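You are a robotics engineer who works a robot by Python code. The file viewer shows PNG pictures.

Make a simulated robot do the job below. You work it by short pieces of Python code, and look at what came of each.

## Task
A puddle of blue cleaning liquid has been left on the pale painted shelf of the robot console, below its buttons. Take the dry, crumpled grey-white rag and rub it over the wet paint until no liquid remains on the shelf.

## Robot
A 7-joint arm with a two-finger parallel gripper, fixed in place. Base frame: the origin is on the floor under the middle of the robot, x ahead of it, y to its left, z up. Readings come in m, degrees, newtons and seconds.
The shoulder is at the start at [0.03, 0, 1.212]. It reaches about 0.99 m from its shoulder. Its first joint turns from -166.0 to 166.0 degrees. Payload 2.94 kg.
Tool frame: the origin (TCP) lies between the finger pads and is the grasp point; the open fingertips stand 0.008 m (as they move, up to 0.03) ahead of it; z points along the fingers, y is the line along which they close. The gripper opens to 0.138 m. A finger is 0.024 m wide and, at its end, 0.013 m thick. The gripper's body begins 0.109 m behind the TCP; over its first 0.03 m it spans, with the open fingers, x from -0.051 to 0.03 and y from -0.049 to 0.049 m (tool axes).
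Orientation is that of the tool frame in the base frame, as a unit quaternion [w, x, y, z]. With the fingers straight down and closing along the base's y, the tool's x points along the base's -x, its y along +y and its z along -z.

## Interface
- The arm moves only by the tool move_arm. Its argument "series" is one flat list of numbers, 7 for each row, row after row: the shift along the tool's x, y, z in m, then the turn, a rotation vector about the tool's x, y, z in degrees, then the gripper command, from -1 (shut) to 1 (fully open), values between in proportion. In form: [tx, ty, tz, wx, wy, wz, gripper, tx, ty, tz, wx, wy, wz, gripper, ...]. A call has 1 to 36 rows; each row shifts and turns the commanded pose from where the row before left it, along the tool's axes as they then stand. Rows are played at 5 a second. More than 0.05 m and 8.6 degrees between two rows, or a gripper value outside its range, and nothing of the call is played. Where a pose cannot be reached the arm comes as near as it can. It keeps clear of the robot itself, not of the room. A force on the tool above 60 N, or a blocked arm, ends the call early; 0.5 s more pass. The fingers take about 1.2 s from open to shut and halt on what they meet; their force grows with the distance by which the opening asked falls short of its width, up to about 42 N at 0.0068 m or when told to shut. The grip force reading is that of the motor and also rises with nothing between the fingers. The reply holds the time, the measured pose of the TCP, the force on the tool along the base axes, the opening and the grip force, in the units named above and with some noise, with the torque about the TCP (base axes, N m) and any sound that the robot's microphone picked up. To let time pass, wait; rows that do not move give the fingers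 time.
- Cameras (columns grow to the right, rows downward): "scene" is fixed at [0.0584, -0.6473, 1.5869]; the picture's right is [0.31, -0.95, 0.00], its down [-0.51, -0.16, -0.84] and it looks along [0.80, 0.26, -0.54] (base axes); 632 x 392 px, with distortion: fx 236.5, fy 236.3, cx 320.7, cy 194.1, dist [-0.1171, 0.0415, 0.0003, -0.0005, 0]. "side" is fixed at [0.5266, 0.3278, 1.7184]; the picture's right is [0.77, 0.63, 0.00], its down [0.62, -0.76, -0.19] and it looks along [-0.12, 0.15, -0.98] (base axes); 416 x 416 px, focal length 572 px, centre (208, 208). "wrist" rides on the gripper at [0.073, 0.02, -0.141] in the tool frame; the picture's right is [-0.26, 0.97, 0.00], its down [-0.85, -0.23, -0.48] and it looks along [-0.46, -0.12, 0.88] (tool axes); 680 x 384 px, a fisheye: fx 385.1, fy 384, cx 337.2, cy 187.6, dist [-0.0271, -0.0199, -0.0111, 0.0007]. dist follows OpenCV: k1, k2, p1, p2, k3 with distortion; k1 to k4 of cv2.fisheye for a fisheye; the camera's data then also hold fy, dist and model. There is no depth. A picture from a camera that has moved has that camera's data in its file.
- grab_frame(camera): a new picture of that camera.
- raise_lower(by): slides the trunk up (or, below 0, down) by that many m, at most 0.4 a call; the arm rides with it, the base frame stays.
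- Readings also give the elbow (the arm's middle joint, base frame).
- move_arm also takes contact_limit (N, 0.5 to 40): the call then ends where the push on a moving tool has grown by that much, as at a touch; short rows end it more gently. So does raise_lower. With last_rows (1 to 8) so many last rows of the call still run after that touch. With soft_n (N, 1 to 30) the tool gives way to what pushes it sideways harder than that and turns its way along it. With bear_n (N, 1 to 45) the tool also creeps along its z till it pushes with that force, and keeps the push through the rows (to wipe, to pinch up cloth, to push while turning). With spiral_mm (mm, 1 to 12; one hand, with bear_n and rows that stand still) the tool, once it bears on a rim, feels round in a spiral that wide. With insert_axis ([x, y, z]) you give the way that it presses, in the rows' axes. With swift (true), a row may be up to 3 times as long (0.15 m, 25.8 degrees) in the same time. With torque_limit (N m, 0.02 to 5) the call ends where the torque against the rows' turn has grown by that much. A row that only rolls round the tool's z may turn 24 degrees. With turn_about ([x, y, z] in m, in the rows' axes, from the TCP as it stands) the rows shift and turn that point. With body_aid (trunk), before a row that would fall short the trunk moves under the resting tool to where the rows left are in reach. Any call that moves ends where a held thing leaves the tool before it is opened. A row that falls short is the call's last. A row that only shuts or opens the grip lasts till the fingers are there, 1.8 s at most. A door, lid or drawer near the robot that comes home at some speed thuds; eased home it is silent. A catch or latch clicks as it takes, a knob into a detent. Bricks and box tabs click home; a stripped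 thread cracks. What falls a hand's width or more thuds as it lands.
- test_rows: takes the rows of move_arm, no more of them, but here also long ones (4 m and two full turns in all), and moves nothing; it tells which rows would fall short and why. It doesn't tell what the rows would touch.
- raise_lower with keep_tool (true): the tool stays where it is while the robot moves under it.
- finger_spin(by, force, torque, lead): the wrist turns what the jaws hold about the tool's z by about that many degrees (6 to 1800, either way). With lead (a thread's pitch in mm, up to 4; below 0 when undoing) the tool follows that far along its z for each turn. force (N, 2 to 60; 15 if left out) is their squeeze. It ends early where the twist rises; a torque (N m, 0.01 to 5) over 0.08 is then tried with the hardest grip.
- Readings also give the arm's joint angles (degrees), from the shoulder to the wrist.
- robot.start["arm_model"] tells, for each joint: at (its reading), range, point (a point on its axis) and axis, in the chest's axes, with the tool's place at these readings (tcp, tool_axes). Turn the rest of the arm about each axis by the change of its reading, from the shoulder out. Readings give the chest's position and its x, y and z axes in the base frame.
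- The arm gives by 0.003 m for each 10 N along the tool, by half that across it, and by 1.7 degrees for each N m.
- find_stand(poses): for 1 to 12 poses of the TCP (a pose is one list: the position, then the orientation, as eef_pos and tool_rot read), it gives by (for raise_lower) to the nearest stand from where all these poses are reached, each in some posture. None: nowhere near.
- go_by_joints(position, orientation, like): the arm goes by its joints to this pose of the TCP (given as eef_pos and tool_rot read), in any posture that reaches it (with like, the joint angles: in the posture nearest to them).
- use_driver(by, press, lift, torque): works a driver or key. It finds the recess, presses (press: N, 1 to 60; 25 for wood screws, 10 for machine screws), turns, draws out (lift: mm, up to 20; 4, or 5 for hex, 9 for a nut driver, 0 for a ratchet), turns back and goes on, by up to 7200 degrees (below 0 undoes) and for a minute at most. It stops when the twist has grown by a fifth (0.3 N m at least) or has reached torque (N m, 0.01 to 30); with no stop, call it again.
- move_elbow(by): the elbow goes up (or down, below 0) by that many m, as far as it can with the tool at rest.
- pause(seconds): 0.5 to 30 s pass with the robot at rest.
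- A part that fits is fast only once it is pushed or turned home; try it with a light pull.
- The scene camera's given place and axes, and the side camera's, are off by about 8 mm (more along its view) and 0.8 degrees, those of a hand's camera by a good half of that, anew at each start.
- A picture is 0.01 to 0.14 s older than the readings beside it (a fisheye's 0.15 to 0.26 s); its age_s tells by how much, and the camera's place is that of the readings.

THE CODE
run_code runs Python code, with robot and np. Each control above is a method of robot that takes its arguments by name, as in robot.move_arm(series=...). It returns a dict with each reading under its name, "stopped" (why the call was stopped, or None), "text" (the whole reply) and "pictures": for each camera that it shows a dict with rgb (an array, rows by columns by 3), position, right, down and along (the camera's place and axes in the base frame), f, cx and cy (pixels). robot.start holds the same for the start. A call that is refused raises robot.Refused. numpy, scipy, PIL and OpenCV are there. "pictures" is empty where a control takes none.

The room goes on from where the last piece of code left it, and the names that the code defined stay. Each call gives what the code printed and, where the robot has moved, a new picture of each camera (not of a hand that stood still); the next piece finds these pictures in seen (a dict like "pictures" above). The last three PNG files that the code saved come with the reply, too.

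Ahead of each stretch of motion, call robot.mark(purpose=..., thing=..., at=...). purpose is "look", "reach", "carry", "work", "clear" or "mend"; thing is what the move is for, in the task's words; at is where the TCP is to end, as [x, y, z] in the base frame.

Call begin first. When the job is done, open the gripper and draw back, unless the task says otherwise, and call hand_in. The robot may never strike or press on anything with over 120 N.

Request:
begin()

```text
The code runs in /workdir/runs/start0.
time_s: 0.0
eef_pos: [0.3417, 0.4414, 1.1479]
tool_rot: [-0.001, 0.0, 1.0, 0.0]
contact_force: [-0.8, 0.2, 0.1]
ft_torque: [-0.01, -0.01, 0.02]
grip_width: 0.138
grasp_force: 0.0
joint angles: [-54.8, 28.4, 0.2, 82.4, -0.1, 69.2, 55.0]
elbow: [0.146, 0.1653, 1.5133]
trunk travel left (down, up): [-0.432, 0.021]
chest position: [0.0001, 0.001, 1.2125]
chest axes: [[1.0, 0.0004, 0.0], [-0.0004, 1.0, 0.0], [0.0, 0.0, 1.0]]
at 0 s; pictures: scene, wrist, side
```

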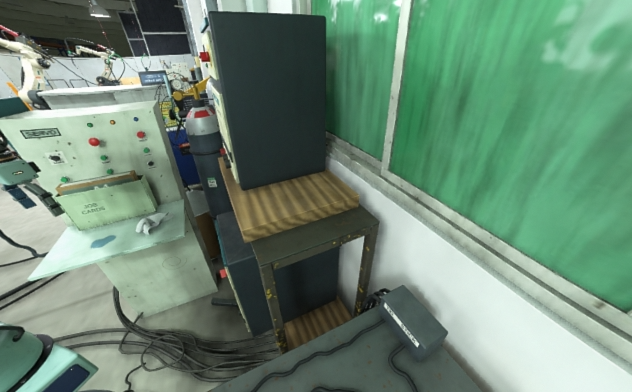

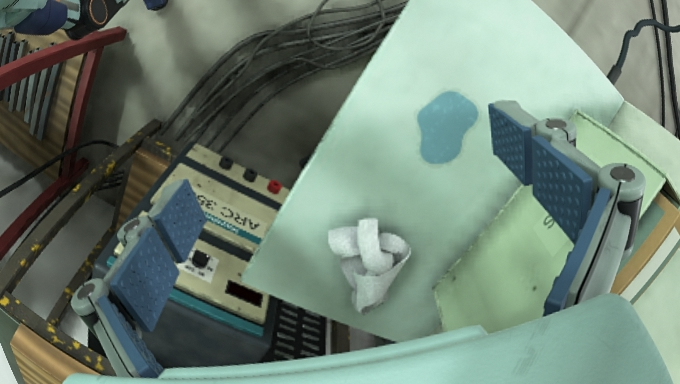

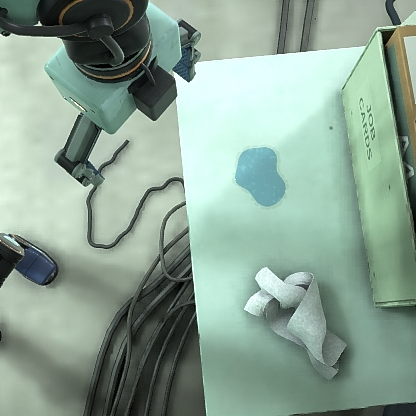

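```python
from PIL import Image
import cv2
print(robot.start.keys())
S=robot.start['pictures']
for k,v in S.items():
    print(k,{a:b for a,b in v.items() if a!='rgb'})
print(robot.start['arm_model'])
def up(pic,box,s,name):
    im=Image.fromarray(pic['rgb']).crop(box)
    im=im.resize((im.width*s,im.height*s),Image.BICUBIC); im.save(name)
up(S['side'],(160,120,416,416),4,'a.png')
up(S['wrist'],(230,60,530,360),4,'b.png')
up(S['scene'],(0,150,220,320),5,'c.png')
```

```text
dict_keys(['stopped', 'text', 'time_s', 'eef_pos', 'tool_rot', 'contact_force', 'ft_torque', 'grip_width', 'grasp_force', 'joint angles', 'elbow', 'trunk travel left (down, up)', 'chest position', 'chest axes', 'pictures', 'arm_model'])
scene {'position': array([ 0.0584, -0.6473,  1.5869]), 'right': array([ 0.3067, -0.9518,  0.    ]), 'down': array([-0.5111, -0.1647, -0.8436]), 'along': array([ 0.8029,  0.2587, -0.537 ]), 'f': 236.5, 'cx': 320.7, 'cy': 194.1, 'fy': 236.3, 'dist': array([-0.1171,  0.0415,  0.0003, -0.0005,  0.    ]), 'model': 'radial', 'age_s': 0.105}
wrist {'position': array([0.2683, 0.4637, 1.2891]), 'right': array([0.2618, 0.9651, 0.0012]), 'down': array([ 0.8494, -0.231 ,  0.4744]), 'along': array([ 0.4582, -0.1232, -0.8803]), 'f': 385.1, 'cx': 337.2, 'cy': 187.6, 'fy': 384.0, 'dist': array([-0.0271, -0.0199, -0.0111,  0.0007]), 'model': 'fisheye', 'age_s': 0.17}
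side {'position': array([0.5266, 0.3278, 1.7184]), 'right': array([0.7742, 0.6329, 0.    ]), 'down': array([ 0.6214, -0.7602, -0.1894]), 'along': array([-0.1199,  0.1467, -0.9819]), 'f': 571.5, 'cx': 208.0, 'cy': 208.0, 'age_s': 0.118}
{'at': [-54.78, 28.36, 0.21, 82.4, -0.11, 69.24, 54.98], 'range': [[-164.0, 164.0], [-84.0, 118.0], [-147.0, 147.0], [2.0, 147.0], [-164.0, 164.0], [-115.0, 115.0], [-172.0, 172.0]], 'point': [[0.03, 0.0, -0.14], [0.03, 0.0, 0.0], [0.0596, 0.0419, 0.095], [0.1459, 0.1644, 0.3005], [0.213, 0.2601, 0.2928], [0.3406, 0.4424, 0.2085], [0.3406, 0.4423, 0.1385]], 'axis': [[0.0, 0.0, -1.0], [-0.8169, 0.5767, 0.0], [0.274, 0.3881, 0.88], [-0.8188, 0.5741, 0.0017], [0.5363, 0.766, -0.3545], [-0.8192, 0.5736, -0.0001], [0.0, -0.0001, -1.0]], 'slides': [False, False, False, False, False, False, False], 'tcp': [0.3406, 0.4423, -0.0635], 'tool_axes': [[-1.0, -0.0004, 0.0], [-0.0004, 1.0, -0.0001], [0.0, -0.0001, -1.0]]}
at 0 s; pictures: a.png, b.png, c.png
```

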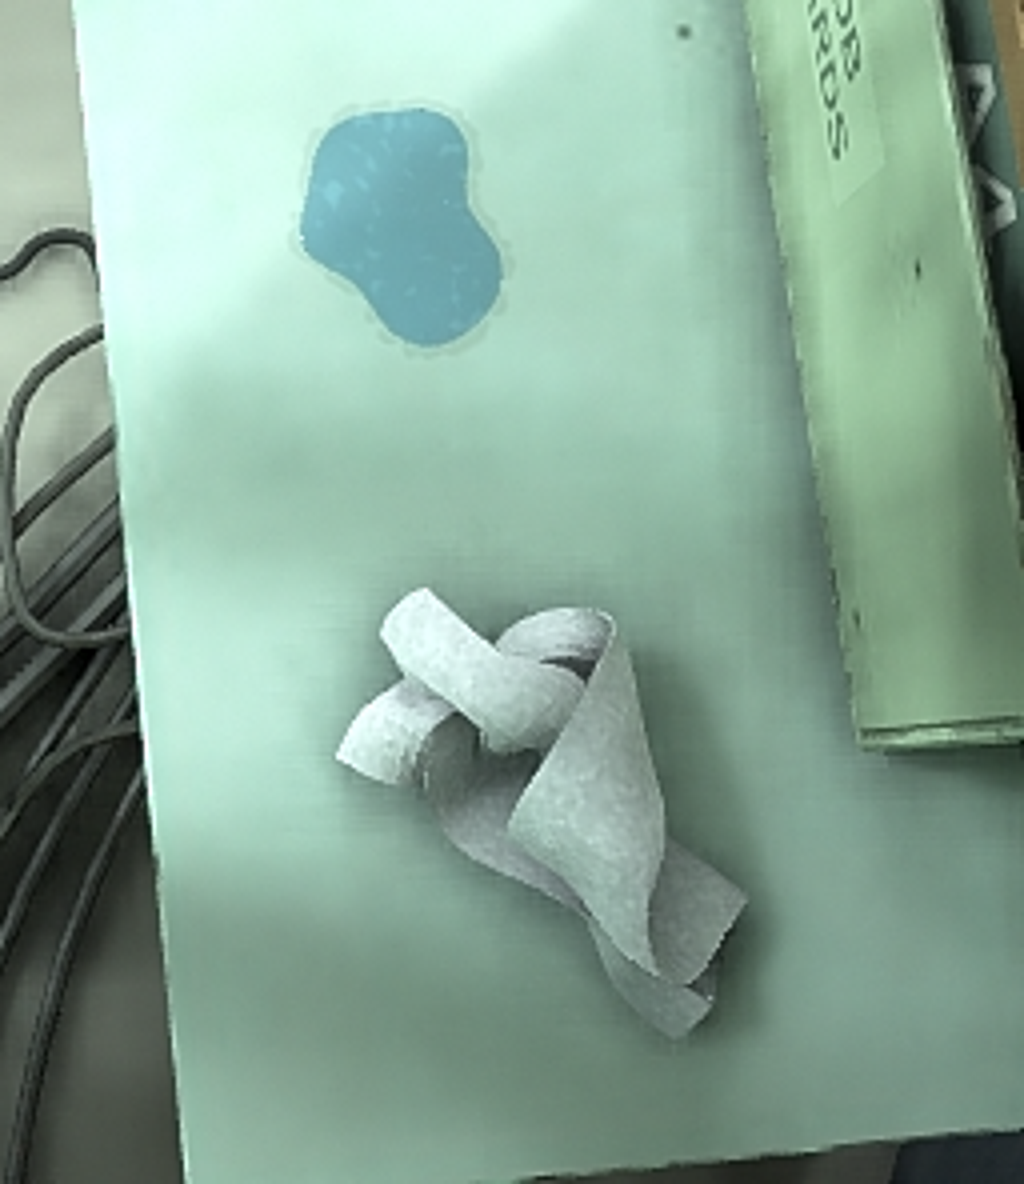

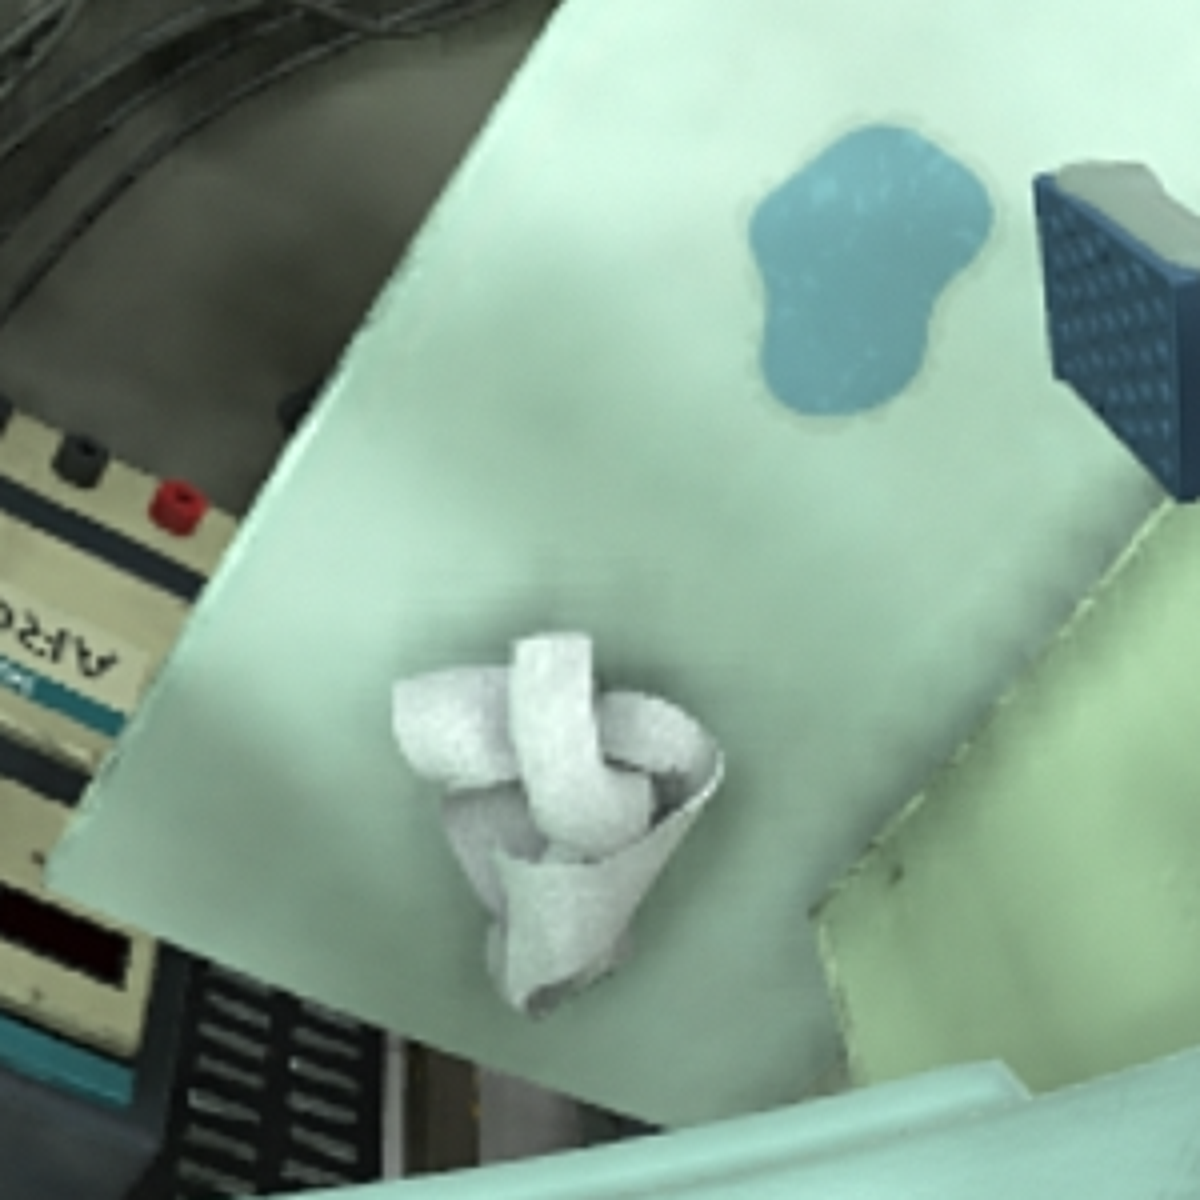

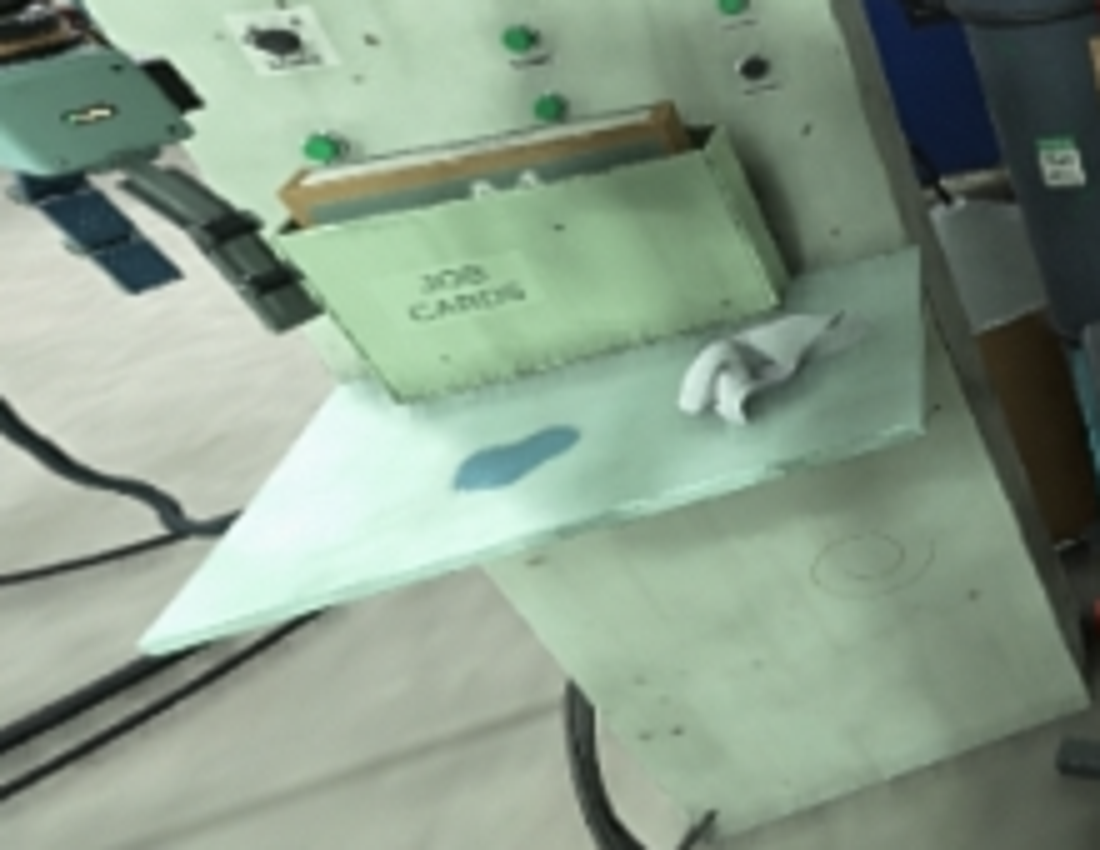

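```python
def ray(p,u,v):
    fx=p['f']; fy=p.get('fy',fx)
    K=np.array([[fx,0,p['cx']],[0,fy,p['cy']],[0,0,1.]])
    pt=np.array([[[u,v]]],float)
    m=p.get('model')
    if m=='fisheye': xy=cv2.fisheye.undistortPoints(pt,K,np.array(p['dist'],float))[0,0]
    elif m=='radial': xy=cv2.undistortPointsIter(pt,K,np.array(p['dist'],float),None,None,(3,100,1e-9))[0,0]
    else: xy=np.array([(u-p['cx'])/fx,(v-p['cy'])/fy])
    d=xy[0]*np.array(p['right'])+xy[1]*np.array(p['down'])+np.array(p['along'])
    return np.array(p['position']),d/np.linalg.norm(d)
def proj(p,X):
    X=np.atleast_2d(np.array(X,float))-np.array(p['position'])
    c=np.stack([X@p['right'],X@p['down'],X@p['along']],1)
    fx=p['f']; fy=p.get('fy',fx)
    K=np.array([[fx,0,p['cx']],[0,fy,p['cy']],[0,0,1.]])
    m=p.get('model')
    if m=='fisheye': return cv2.fisheye.projectPoints(c[None],np.zeros(3),np.zeros(3),K,np.array(p['dist'],float))[0][0]
    return cv2.projectPoints(c,np.zeros(3),np.zeros(3),K,np.array(p['dist'],float) if m=='radial' else None)[0][:,0]
def tri(rs):
    A=np.zeros((3,3));b=np.zeros(3)
    for o,d in rs:
        M=np.eye(3)-np.outer(d,d);A+=M;b+=M@o
    X=np.linalg.solve(A,b)
    return X,[round(float(np.linalg.norm(np.cross(X-o,d))),4) for o,d in rs]
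def onz(p,u,v,z):
    o,d=ray(p,u,v);return o+d*(z-o[2])/d[2]
np.set_printoptions(precision=4,suppress=True)
sd=lambda x,y:ray(S['side'],160+x/4-.5,120+y/4-.5)
wr=lambda x,y:ray(S['wrist'],230+x/4-.5,60+y/4-.5)
sc=lambda x,y:ray(S['scene'],x/5-.5,150+y/5-.5)
print('puddle',tri([sd(402,222),wr(858,265),sc(515,457)]), tri([sd(402,222),wr(858,265)]))
print('front right corner',tri([wr(45,880),sc(922,428)]))
print('front left corner',tri([ray(S['side'],174,63),sc(138,642)]))
print('bin bottom right',tri([sd(860,745),wr(812,915),sc(780,303)]))
print('bin bottom left',tri([ray(S['side'],342,89),sc(398,402)]))
print('bin top left',tri([ray(S['side'],378,28),sc(275,237),ray(S['wrist'],577,110)]))
print('rag tail A',tri([sd(428,588),wr(590,634)]),tri([sd(380,630),wr(514,636)]))
print('rag tail B',tri([sd(336,756),wr(393,686)]))
print('rag peak',tri([sd(510,828),wr(497,853)]))
print('rag back',tri([sd(612,620),wr(722,760)]))
print('rag tip',tri([sd(660,975),wr(528,1012)]))
```

```text
puddle (array([0.4504, 0.5504, 0.853 ]), [0.0014, 0.0042, 0.0039]) (array([0.4498, 0.5525, 0.8437]), [0.0011, 0.0011])
front right corner (array([0.6203, 0.2114, 0.8474]), [0.0021, 0.0021])
front left corner (array([0.2279, 0.607 , 0.8532]), [0.0011, 0.0011])
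bin bottom right (array([0.7078, 0.4988, 0.8614]), [0.0023, 0.0043, 0.006])
bin bottom left (array([0.4654, 0.7408, 0.8593]), [0.0007, 0.0007])
bin top left (array([0.4417, 0.6989, 1.0416]), [0.0493, 0.0306, 0.0748])
rag tail A (array([0.5463, 0.4423, 0.8653]), [0.0007, 0.0007]) (array([0.542 , 0.4184, 0.8631]), [0.0, 0.0])
rag tail B (array([0.5585, 0.3723, 0.8518]), [0.0002, 0.0002])
rag peak (array([0.6226, 0.3917, 0.8747]), [0.0007, 0.0007])
rag back (array([0.6061, 0.4758, 0.8711]), [0.0012, 0.0012])
rag tip (array([0.6933, 0.3851, 0.8878]), [0.0017, 0.0017])
at 0 s; pictures: none, as the robot has not moved
```

```python
def avg(cam,n=5):
    ps=[robot.grab_frame(camera=cam) for i in range(n)]
    ps=[p['pictures'][cam] for p in ps]
    p=dict(ps[-1]); p['rgb']=np.mean([q['rgb'] for q in ps],0).astype(np.uint8); return p
A=onz(S['side'],174,63,.85);B=onz(S['side'],206,414,.85)
U=(B-A)/np.linalg.norm(B-A); V=np.array([-U[1],U[0],0]); print(A,B,U,V,np.degrees(np.arctan2(U[1],U[0])))
O=A.copy();O[2]=0
def W(u,v,z): return O+U*u+V*v+np.array([0,0,z])
def UV(X): X=np.array(X)-O; return np.array([X@U,X@V,X[2]])
def ortho(p,z,name,ur=(-.05,.65),vr=(-.05,.4),res=.0006,grid=True):
    us=np.arange(*ur,res);vs=np.arange(vr[1],vr[0],-res)
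    uu,vv=np.meshgrid(us,vs)
    X=O+uu.reshape(-1,1)*U+vv.reshape(-1,1)*V+np.array([0,0,z])
    q=proj(p,X).reshape(*uu.shape,2).astype(np.float32)
    im=cv2.remap(p['rgb'],q[...,0],q[...,1],cv2.INTER_CUBIC)
    raw=im.copy()
    if grid:
        for u in np.arange(-.05,.7,.05):
            x=int((u-ur[0])/res);cv2.line(im,(x,0),(x,im.shape[0]),(255,0,0),1);cv2.putText(im,'%.2f'%u,(x+2,12),0,.4,(255,0,0))
        for v in np.arange(-.05,.5,.05):
            y=int((vr[1]-v)/res);cv2.line(im,(0,y),(im.shape[1],y),(255,0,0),1);cv2.putText(im,'%.2f'%v,(2,y-2),0,.4,(255,0,0))
        im=cv2.addWeighted(im,.5,raw,.5,0)
    if name: Image.fromarray(im).save(name)
    return raw
side0=avg('side');wrist0=avg('wrist');scene0=avg('scene')
ortho(side0,.85,'a.png');ortho(wrist0,.85,'b.png');ortho(scene0,.85,'c.png')
for X in ([0.4504,0.5504,0.853],[0.6203,0.2114,0.8474],[0.7078,0.4988,0.8614],[0.4654,0.7408,0.8593],[0.6226, 0.3917, 0.8747],robot.start['eef_pos'],[0.03,0,1.212]): print(UV(X))
print(tri([ray(S['side'],378,28),sc(275,237)]))
```

```text
[0.2257 0.6086 0.85  ] [0.6104 0.2207 0.85  ] [ 0.7043 -0.7099  0.    ] [0.7099 0.7043 0.    ] -45.230374492137834
[0.1996 0.1186 0.853 ]
[0.5599 0.0005 0.8474]
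[0.4175 0.265  0.8614]
[0.075  0.2633 0.8593]
[0.4335 0.1291 0.8747]
[ 0.2004 -0.0353  1.1479]
[ 0.2943 -0.5675  1.212 ]
(array([0.4672, 0.7405, 1.0536]), [0.0023, 0.0023])
at 0 s; pictures: a.png, b.png, c.png
```

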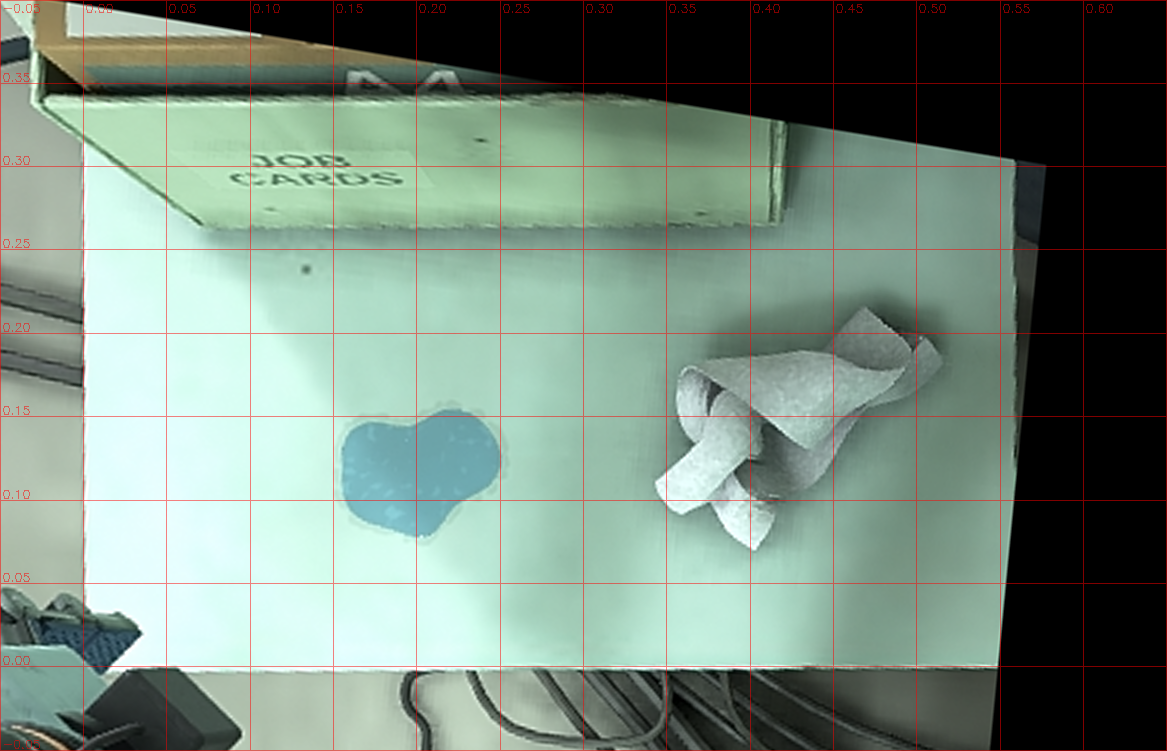

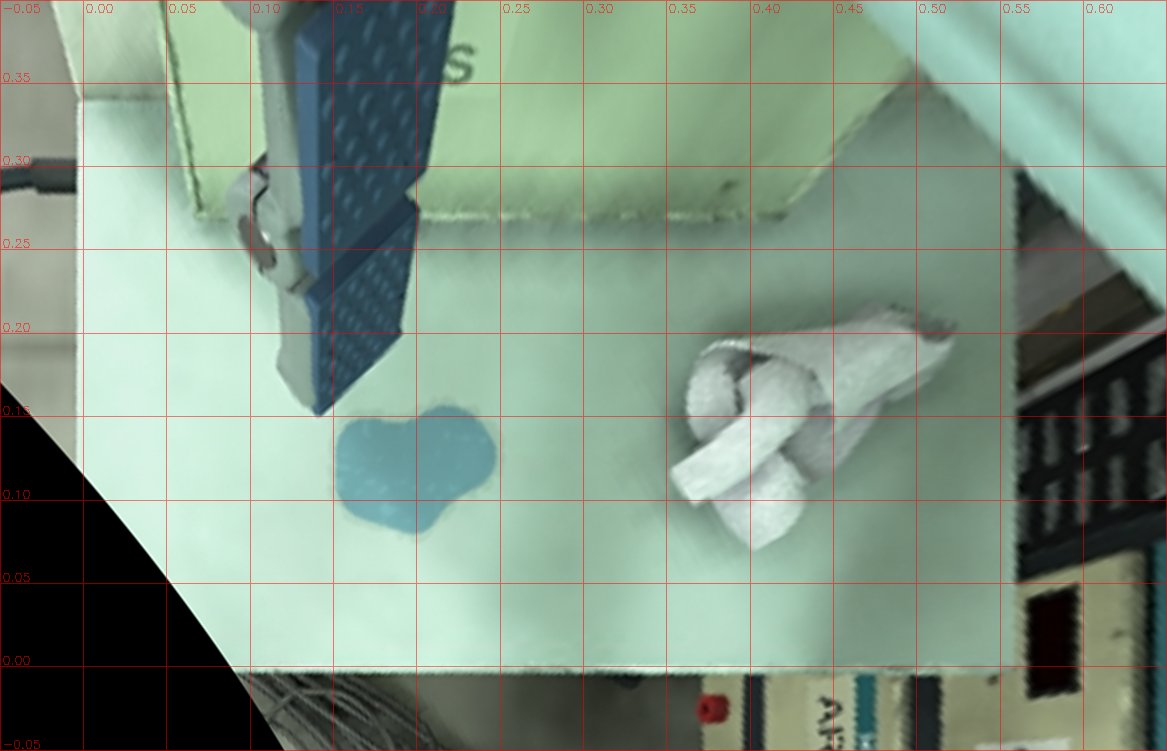

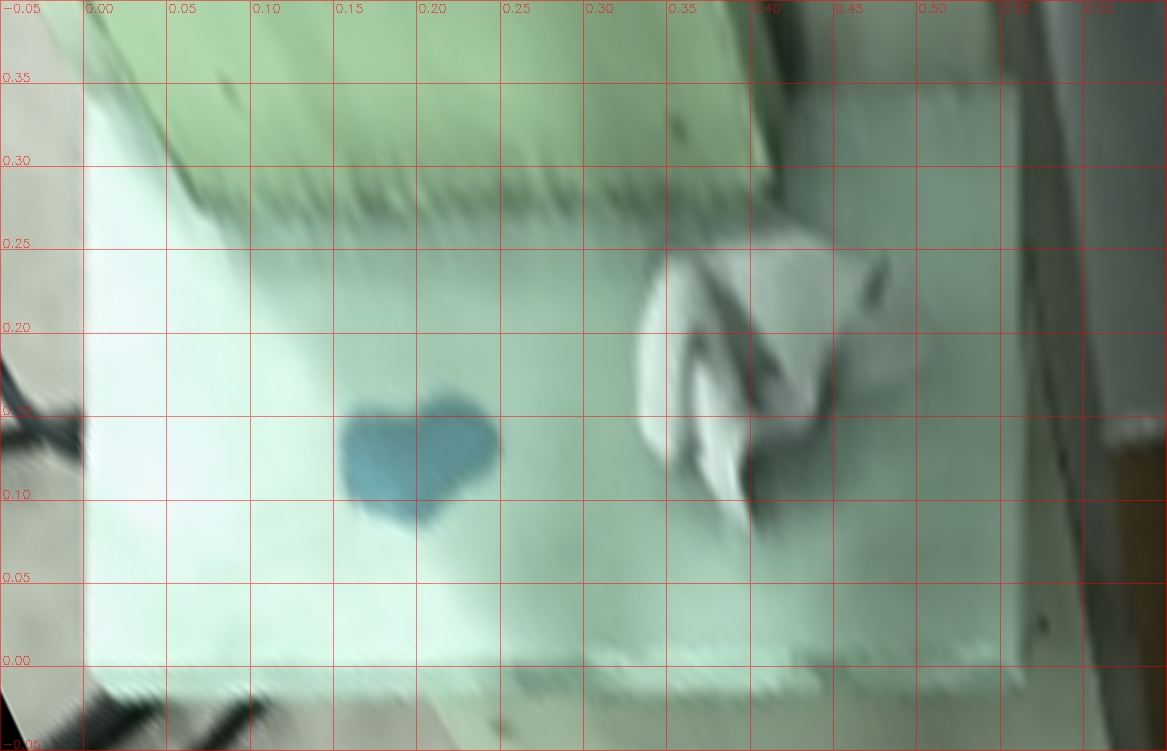

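```python
from scipy.spatial.transform import Rotation as Rot, Slerp
def Rq(q): return Rot.from_quat([q[1],q[2],q[3],q[0]])
def qR(R): q=R.as_quat(); return [q[3],q[0],q[1],q[2]]
R0=Rq([0,0,1,0])
def Ryaw(a): return Rot.from_euler('z',a,degrees=True)*R0
def rows_from(p,R,poses):
    out=[]
    for (p2,R2,g) in poses:
        t=R.inv().apply(np.array(p2)-p); w=(R.inv()*R2).as_rotvec(degrees=True)
        out+=list(map(float,t))+list(map(float,w))+[float(g)]; p=np.array(p2);R=R2
    return out
def line(p,R,p2,R2,n,g,g2=None):
    sl=Slerp([0,1],Rot.concatenate([R,R2])); o=[]
    for i in range(1,n+1):
        s=.5-.5*np.cos(np.pi*i/n)
        o.append((np.array(p)+(np.array(p2)-p)*s,sl(min(s,1)),g if g2 is None else g+(g2-g)*s))
    return o
def show(r):
    print(r['text']); print('uv',UV(r['eef_pos']))
G=W(.41,.143,.89);print(G)
print(robot.find_stand(poses=[list(G)+qR(Ryaw(-6)),list(W(.12,.17,.88))+qR(Ryaw(-6)),list(W(.12,.07,.88))+qR(Ryaw(-6))])['text'])
p=np.array(robot.start['eef_pos']);R=Rq(robot.start['tool_rot'])
rows=rows_from(p,R,line(p,R,W(.41,.143,.975),Ryaw(-6),12,1))
print(robot.test_rows(series=rows)['text'])
up(side0,(0,0,220,220),5,'a.png')
up(scene0,(0,120,120,240),8,'b.png')
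for z in (1.26,1.3):
    print([onz(side0,*q,z)-p for q in ((153,122),(177,98),(124,95),(110,135),(46,68))])
```

```text
[0.6159 0.4182 0.89  ]
by: None
would fall short: row 11, 12 (row 11: the arm is stretched; short by 0.004 m and 0.0 degrees; no clear posture reaches the last pose from here; it does with the tool turned by [9.0, -12.0, 0.0] degrees about the base axes; with body_aid the robot looks for a place from which the rows are in reach)
[array([ 0.0465, -0.0173,  0.1121]), array([0.0484, 0.0118, 0.1121]), array([ 0.0118, -0.0146,  0.1121]), array([ 0.026 , -0.0489,  0.1121]), array([-0.056 , -0.0384,  0.1121])]
[array([ 0.0585, -0.0257,  0.1521]), array([0.0603, 0.0009, 0.1521]), array([ 0.0269, -0.0232,  0.1521]), array([ 0.0398, -0.0545,  0.1521]), array([-0.035 , -0.0449,  0.1521])]
at 0 s; pictures: scene, wrist, side, a.png, b.png
```

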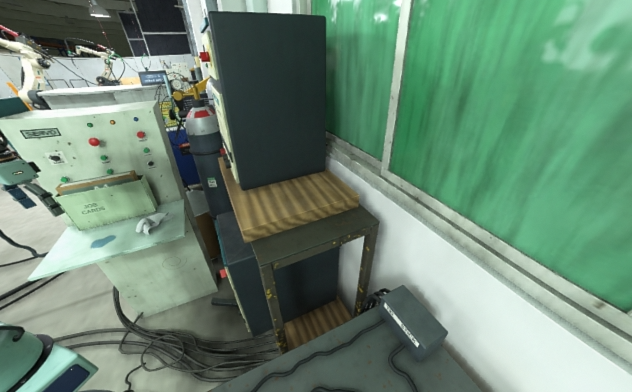

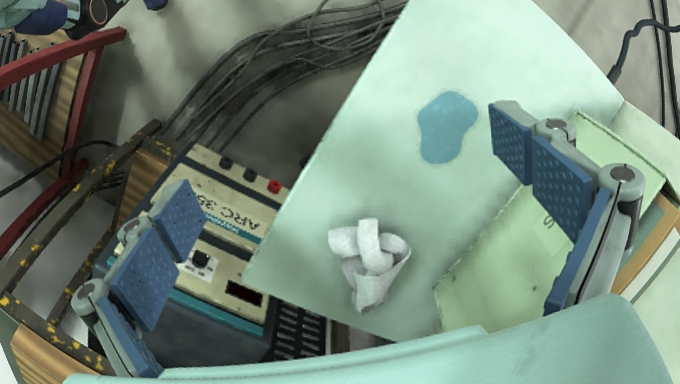

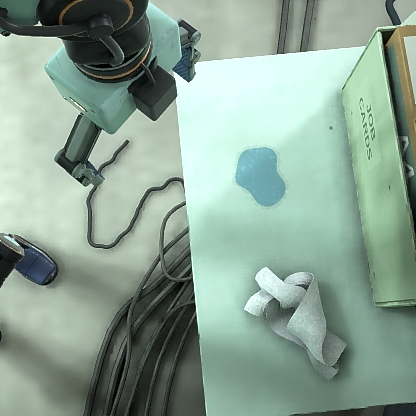

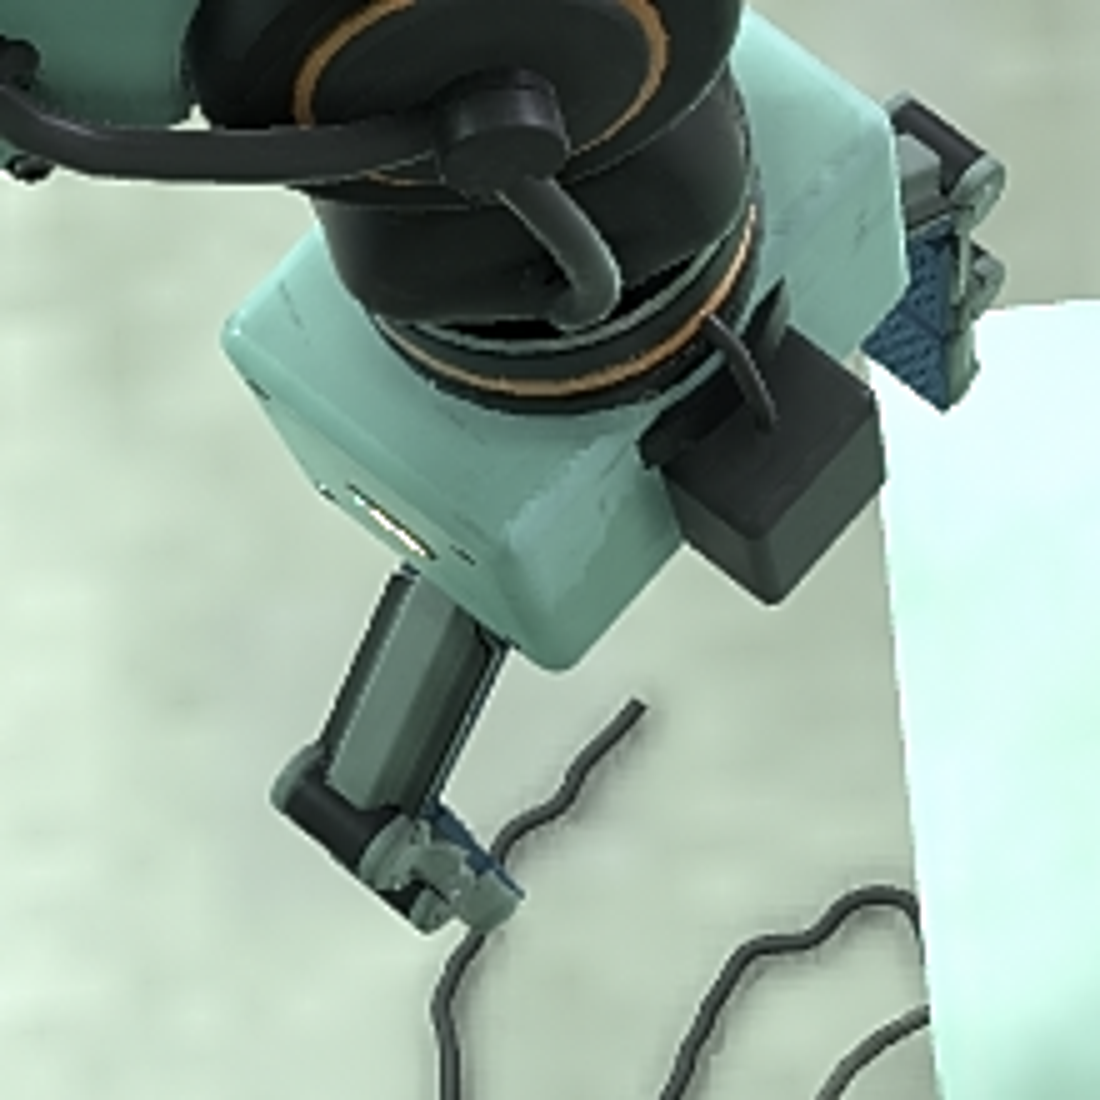

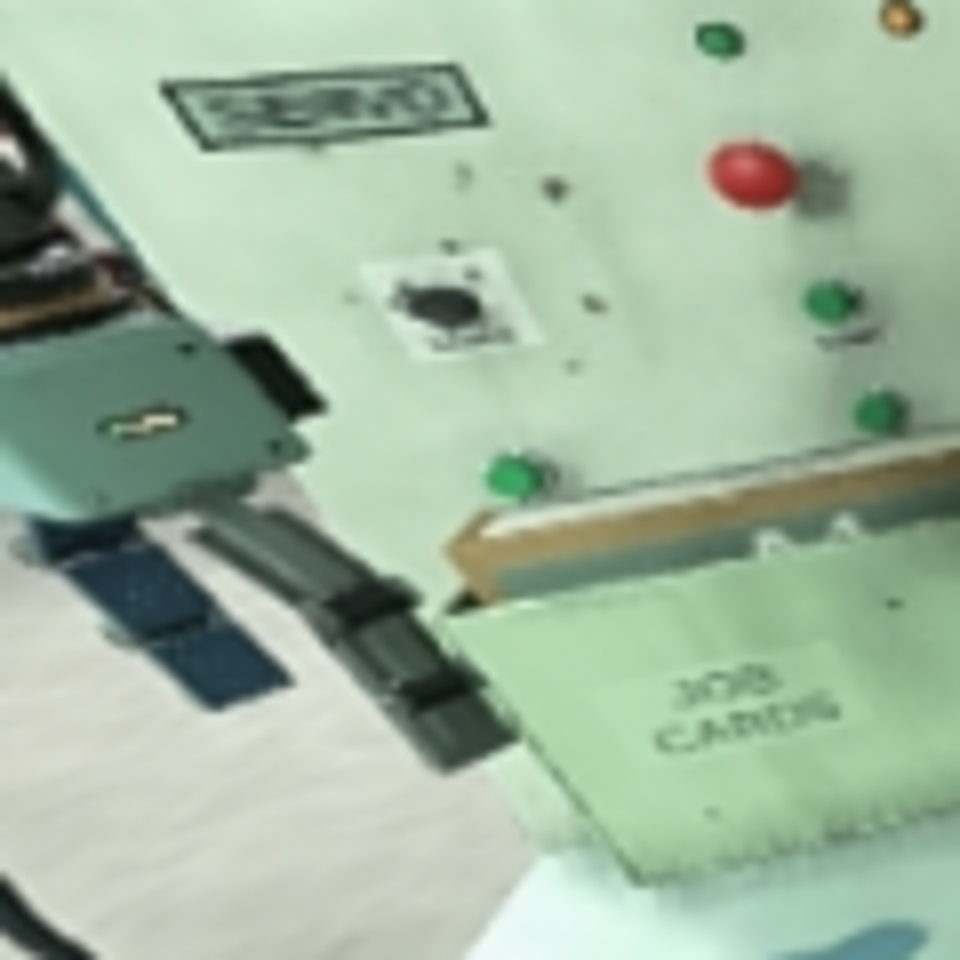

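```python
def Rt(yaw,tilt=20): return Rot.from_euler('z',yaw,degrees=True)*Rot.from_euler('y',-tilt,degrees=True)*R0
Rg=Rt(-6)
G=W(.405,.14,.89)
fs=robot.find_stand(poses=[list(G)+qR(Rg)]+[list(W(u,v,.885))+qR(Rt(12)) for u in (.12,.28) for v in (.07,.16)]);print(fs['text'])
pre=G-Rg.apply([0,0,1])*.085
rows=rows_from(p,R,line(p,R,pre,Rg,13,1))
t=robot.test_rows(series=rows)['text'];print(t)
if 'would fall short' not in t and 'None' not in fs['text']:
    robot.mark(purpose='reach',thing='grey-white rag',at=list(map(float,pre)))
    r=robot.move_arm(series=rows);show(r)
```

```text
by: None
every row is in reach
at 0 s; pictures: scene, wrist, side
```

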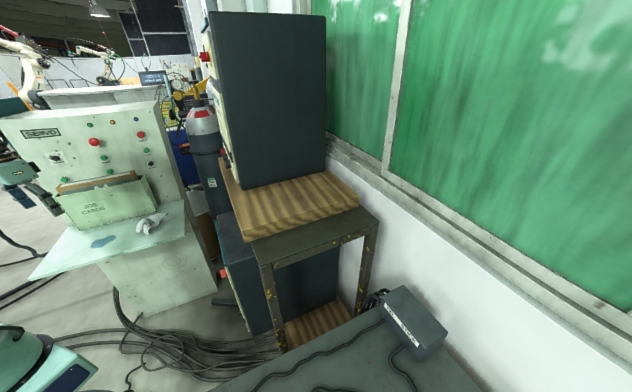

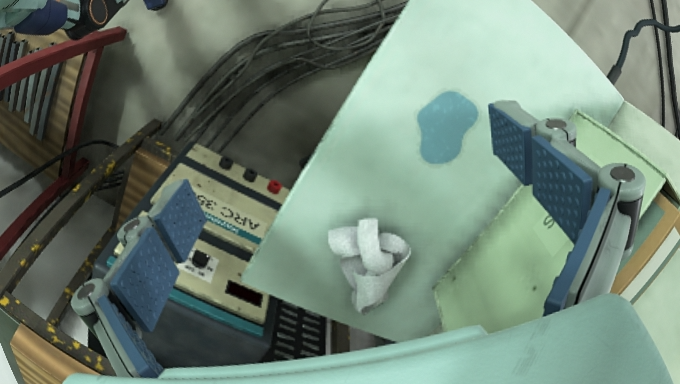

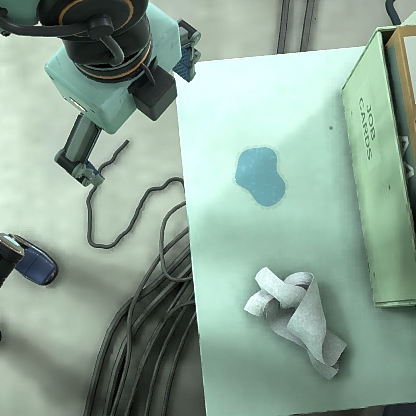

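```python
sh=np.array([.03,0,1.212])
def wd(P,R): return round(float(np.linalg.norm(P-R.apply([0,0,.272])-sh)),3)
for tilt in (15,20,25):
    print('tilt',tilt,'grasp',wd(G,Rt(-6,tilt)),robot.find_stand(poses=[list(G)+qR(Rt(-6,tilt))])['text'], robot.test_rows(series=rows_from(p,R,[(G,Rt(-6,tilt),1)]))['text'][:90])
    for yaw in (12,25):
        for (u,v) in ((.12,.16),(.14,.145)):
            P=W(u,v,.885);print('   ',yaw,u,v,wd(P,Rt(yaw,tilt)),robot.find_stand(poses=[list(P)+qR(Rt(yaw,tilt))])['text'],robot.test_rows(series=rows_from(p,R,[(P,Rt(yaw,tilt),1)]))['text'][:90])
```

```text
tilt 15 grasp 0.668 by: 0.0 every row is in reach
    12 0.12 0.16 0.704 by: None every row is in reach
    12 0.14 0.145 0.684 by: None every row is in reach
    25 0.12 0.16 0.693 by: None every row is in reach
    25 0.14 0.145 0.673 by: 0.0 every row is in reach
tilt 20 grasp 0.653 by: 0.0 every row is in reach
    12 0.12 0.16 0.691 by: None every row is in reach
    12 0.14 0.145 0.67 by: 0.0 every row is in reach
    25 0.12 0.16 0.676 by: 0.0 every row is in reach
    25 0.14 0.145 0.656 by: 0.0 every row is in reach
tilt 25 grasp 0.64 by: 0.0 every row is in reach
    12 0.12 0.16 0.678 by: -0.1 every row is in reach
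    12 0.14 0.145 0.658 by: 0.0 every row is in reach
    25 0.12 0.16 0.66 by: 0.0 every row is in reach
    25 0.14 0.145 0.64 by: 0.0 every row is in reach
at 0 s; pictures: scene, wrist, side
```

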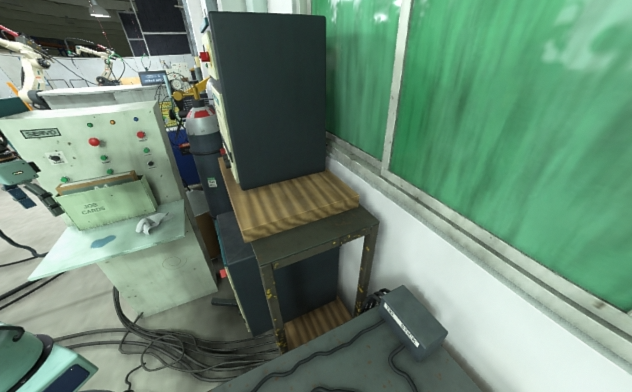

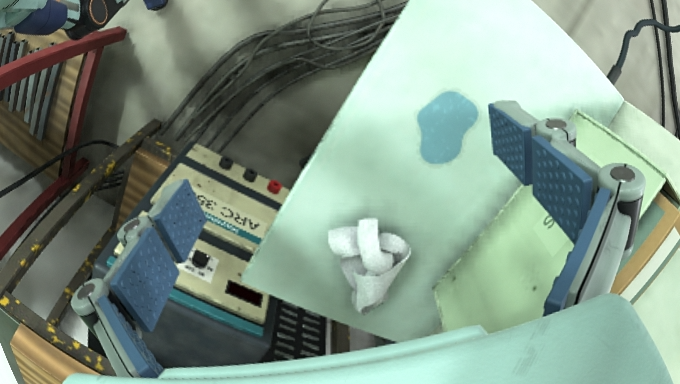

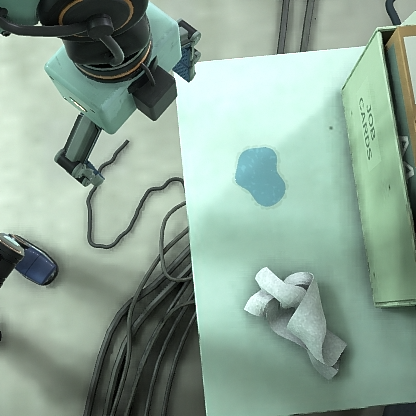

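```python
robot.mark(purpose='reach',thing='grey-white rag',at=list(map(float,pre)))
r=robot.move_arm(series=rows);show(r)
w1=avg('wrist');s1=avg('side')
up(w1,(0,0,680,384),2,'a.png')
ortho(w1,.85,'b.png')
```

```text
time_s: 3.1
eef_pos: [0.5798, 0.4244, 0.9718]
tool_rot: [0.175, 0.052, 0.983, -0.009]
contact_force: [-0.3, -0.3, -0.6]
ft_torque: [0.02, -0.03, 0.03]
grip_width: 0.138
grasp_force: 0.1
joint angles: [-48.9, 56.2, -9.9, 66.9, -10.2, 44.7, 56.7]
elbow: [0.2454, 0.2371, 1.3861]
joints allow a turn about the tool's z of: [140.0, -250.0]
trunk travel left (down, up): [-0.432, 0.021]
chest position: [0.0, 0.0011, 1.2125]
chest axes: [[1.0, 0.0, 0.0001], [0.0, 1.0, -0.0001], [-0.0001, 0.0001, 1.0]]
uv [0.3802 0.1217 0.9718]
at 3 s; pictures: scene, wrist, side, a.png, b.png
```

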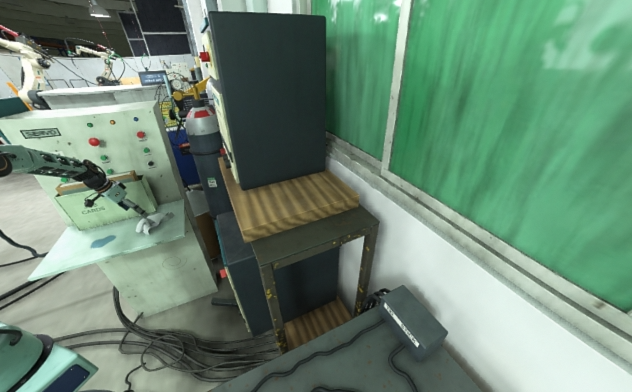

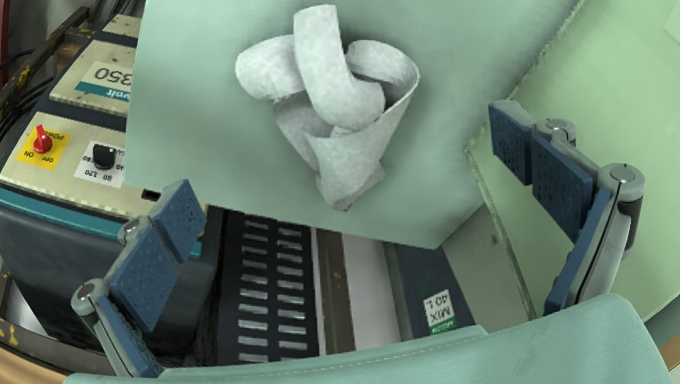

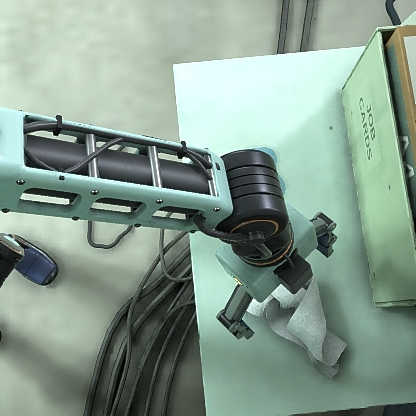

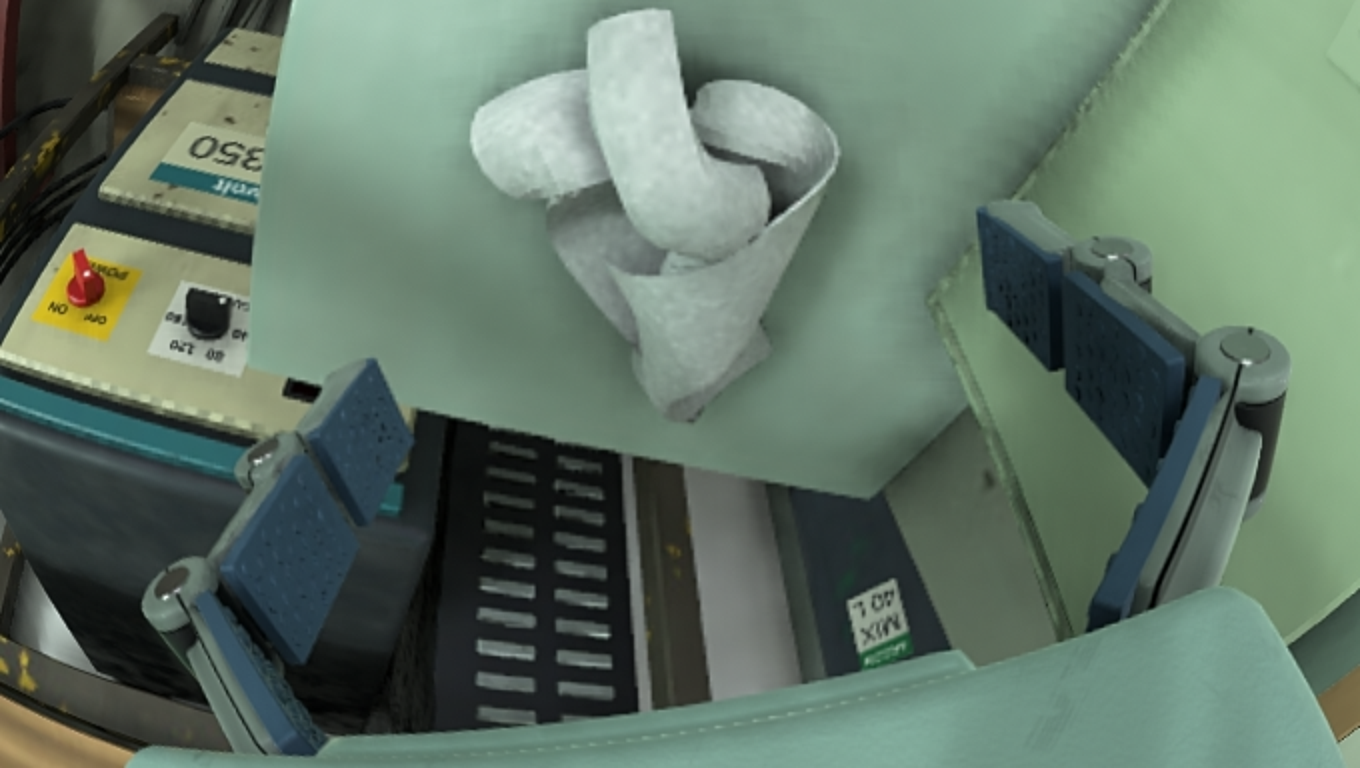

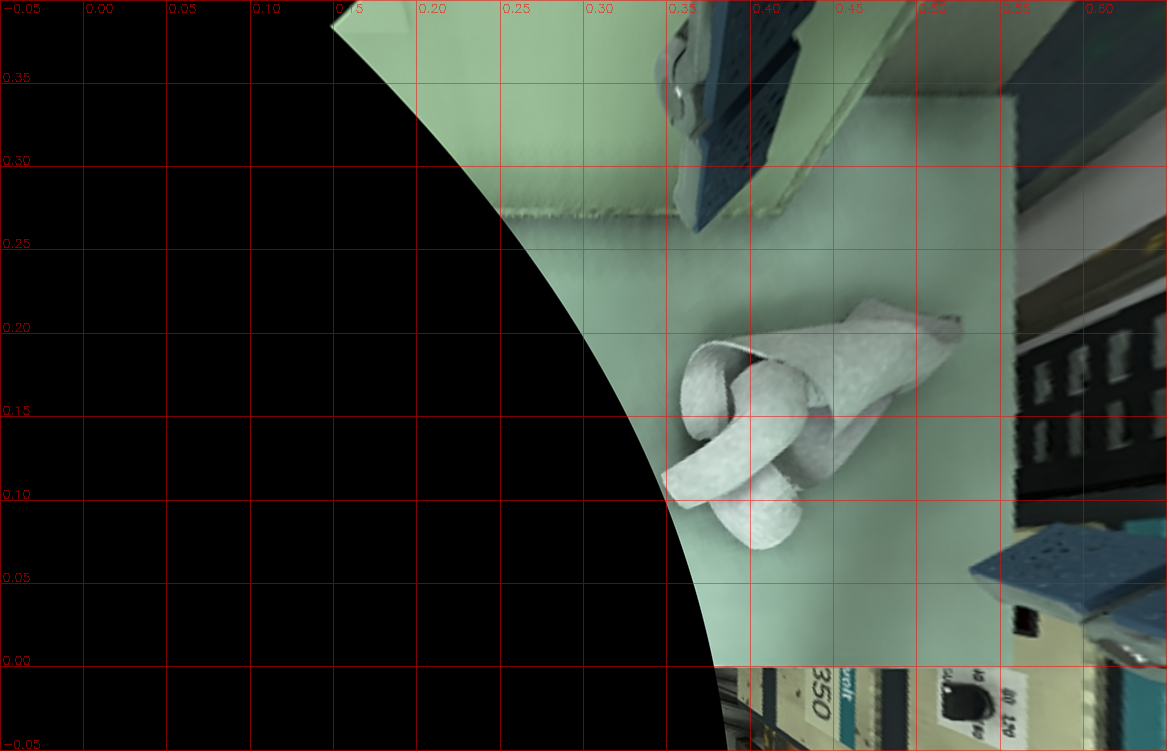

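```python
w2=lambda x,y:ray(w1,x/2-.5,y/2-.5)
for n,rs in dict(tailA1=[sd(428,588),w2(670,11)],tailA2=[sd(380,630),w2(589,30)],tailB=[sd(336,756),w2(473,118)],peak=[sd(510,828),w2(607,265)],back=[sd(612,620),w2(838,150)],tip=[sd(660,975),w2(668,416)],flap=[sd(747,902),w2(771,352)],corner=[wr(45,880),w2(250,366),sc(922,428)],binc=[sd(860,745),wr(812,915),w2(930,302)],notch=[sd(424,785),w2(548,204)]).items():
    X,e=tri(rs);print(n,X,UV(X),e)
# plane sweep stereo
def mask(p,box):
    im=p['rgb'].astype(float); g=im[...,1]-(im[...,0]+im[...,2])/2
    m=(g/(im[...,1]+1)<.095); mm=np.zeros_like(m); mm[box[1]:box[3],box[0]:box[2]]=1
    m=(m&mm).astype(np.uint8); m=cv2.morphologyEx(m,cv2.MORPH_CLOSE,np.ones((5,5),np.uint8)); return m
xs=np.arange(.52,.73,.0007);ys=np.arange(.50,.34,-.0007);xx,yy=np.meshgrid(xs,ys)
def top(p,z,img=None):
    q=proj(p,np.stack([xx.ravel(),yy.ravel(),np.full(xx.size,z)],1)).reshape(*xx.shape,2).astype(np.float32)
    return cv2.remap(p['rgb'] if img is None else img,q[...,0],q[...,1],cv2.INTER_LINEAR)
ims=[]
for z in (.86,.875,.89,.90):
    ims.append(np.hstack([top(side0,z),top(w1,z),top(scene0,z)]))
Image.fromarray(np.vstack(ims)).save('a.png')
im=cv2.resize(top(side0,.872),None,fx=4,fy=4,interpolation=cv2.INTER_CUBIC)
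for x in np.arange(.52,.73,.02):
    c=int((x-.52)/.0007*4);cv2.line(im,(c,0),(c,2000),(255,0,0));cv2.putText(im,'%.2f'%x,(c+2,14),0,.5,(255,0,0))
for y in np.arange(.34,.5,.02):
    c=int((.5-y)/.0007*4);cv2.line(im,(0,c),(2000,c),(255,0,0));cv2.putText(im,'%.2f'%y,(2,c-2),0,.5,(255,0,0))
Image.fromarray(im).save('b.png')
up(scene0,(125,200,180,245),18,'c.png')
```

```text
tailA1 [0.5469 0.4434 0.8608] [0.3434 0.1117 0.8608] [0.0013, 0.0013]
tailA2 [0.5428 0.4196 0.8615] [0.3575 0.0921 0.8615] [0.0013, 0.0013]
tailB [0.5586 0.3724 0.8541] [0.4021 0.0701 0.8541] [0.0001, 0.0001]
peak [0.6231 0.3917 0.8702] [0.4339 0.1294 0.8702] [0.0003, 0.0003]
back [0.606  0.4765 0.8733] [0.3616 0.1769 0.8733] [0.0022, 0.0022]
tip [0.6943 0.3851 0.8833] [0.4887 0.1753 0.8833] [0.0015, 0.0015]
flap [0.7095 0.429  0.8529] [0.4682 0.2171 0.8529] [0.0022, 0.0022]
corner [0.62   0.2113 0.8474] [0.5597 0.0002 0.8474] [0.002, 0.0004, 0.0023]
binc [0.7068 0.5009 0.8563] [0.4153 0.2657 0.8563] [0.0021, 0.0004, 0.0023]
notch [0.5898 0.3845 0.8712] [0.4156 0.1007 0.8712] [0.0011, 0.0011]
at 3 s; pictures: a.png, b.png, c.png
```

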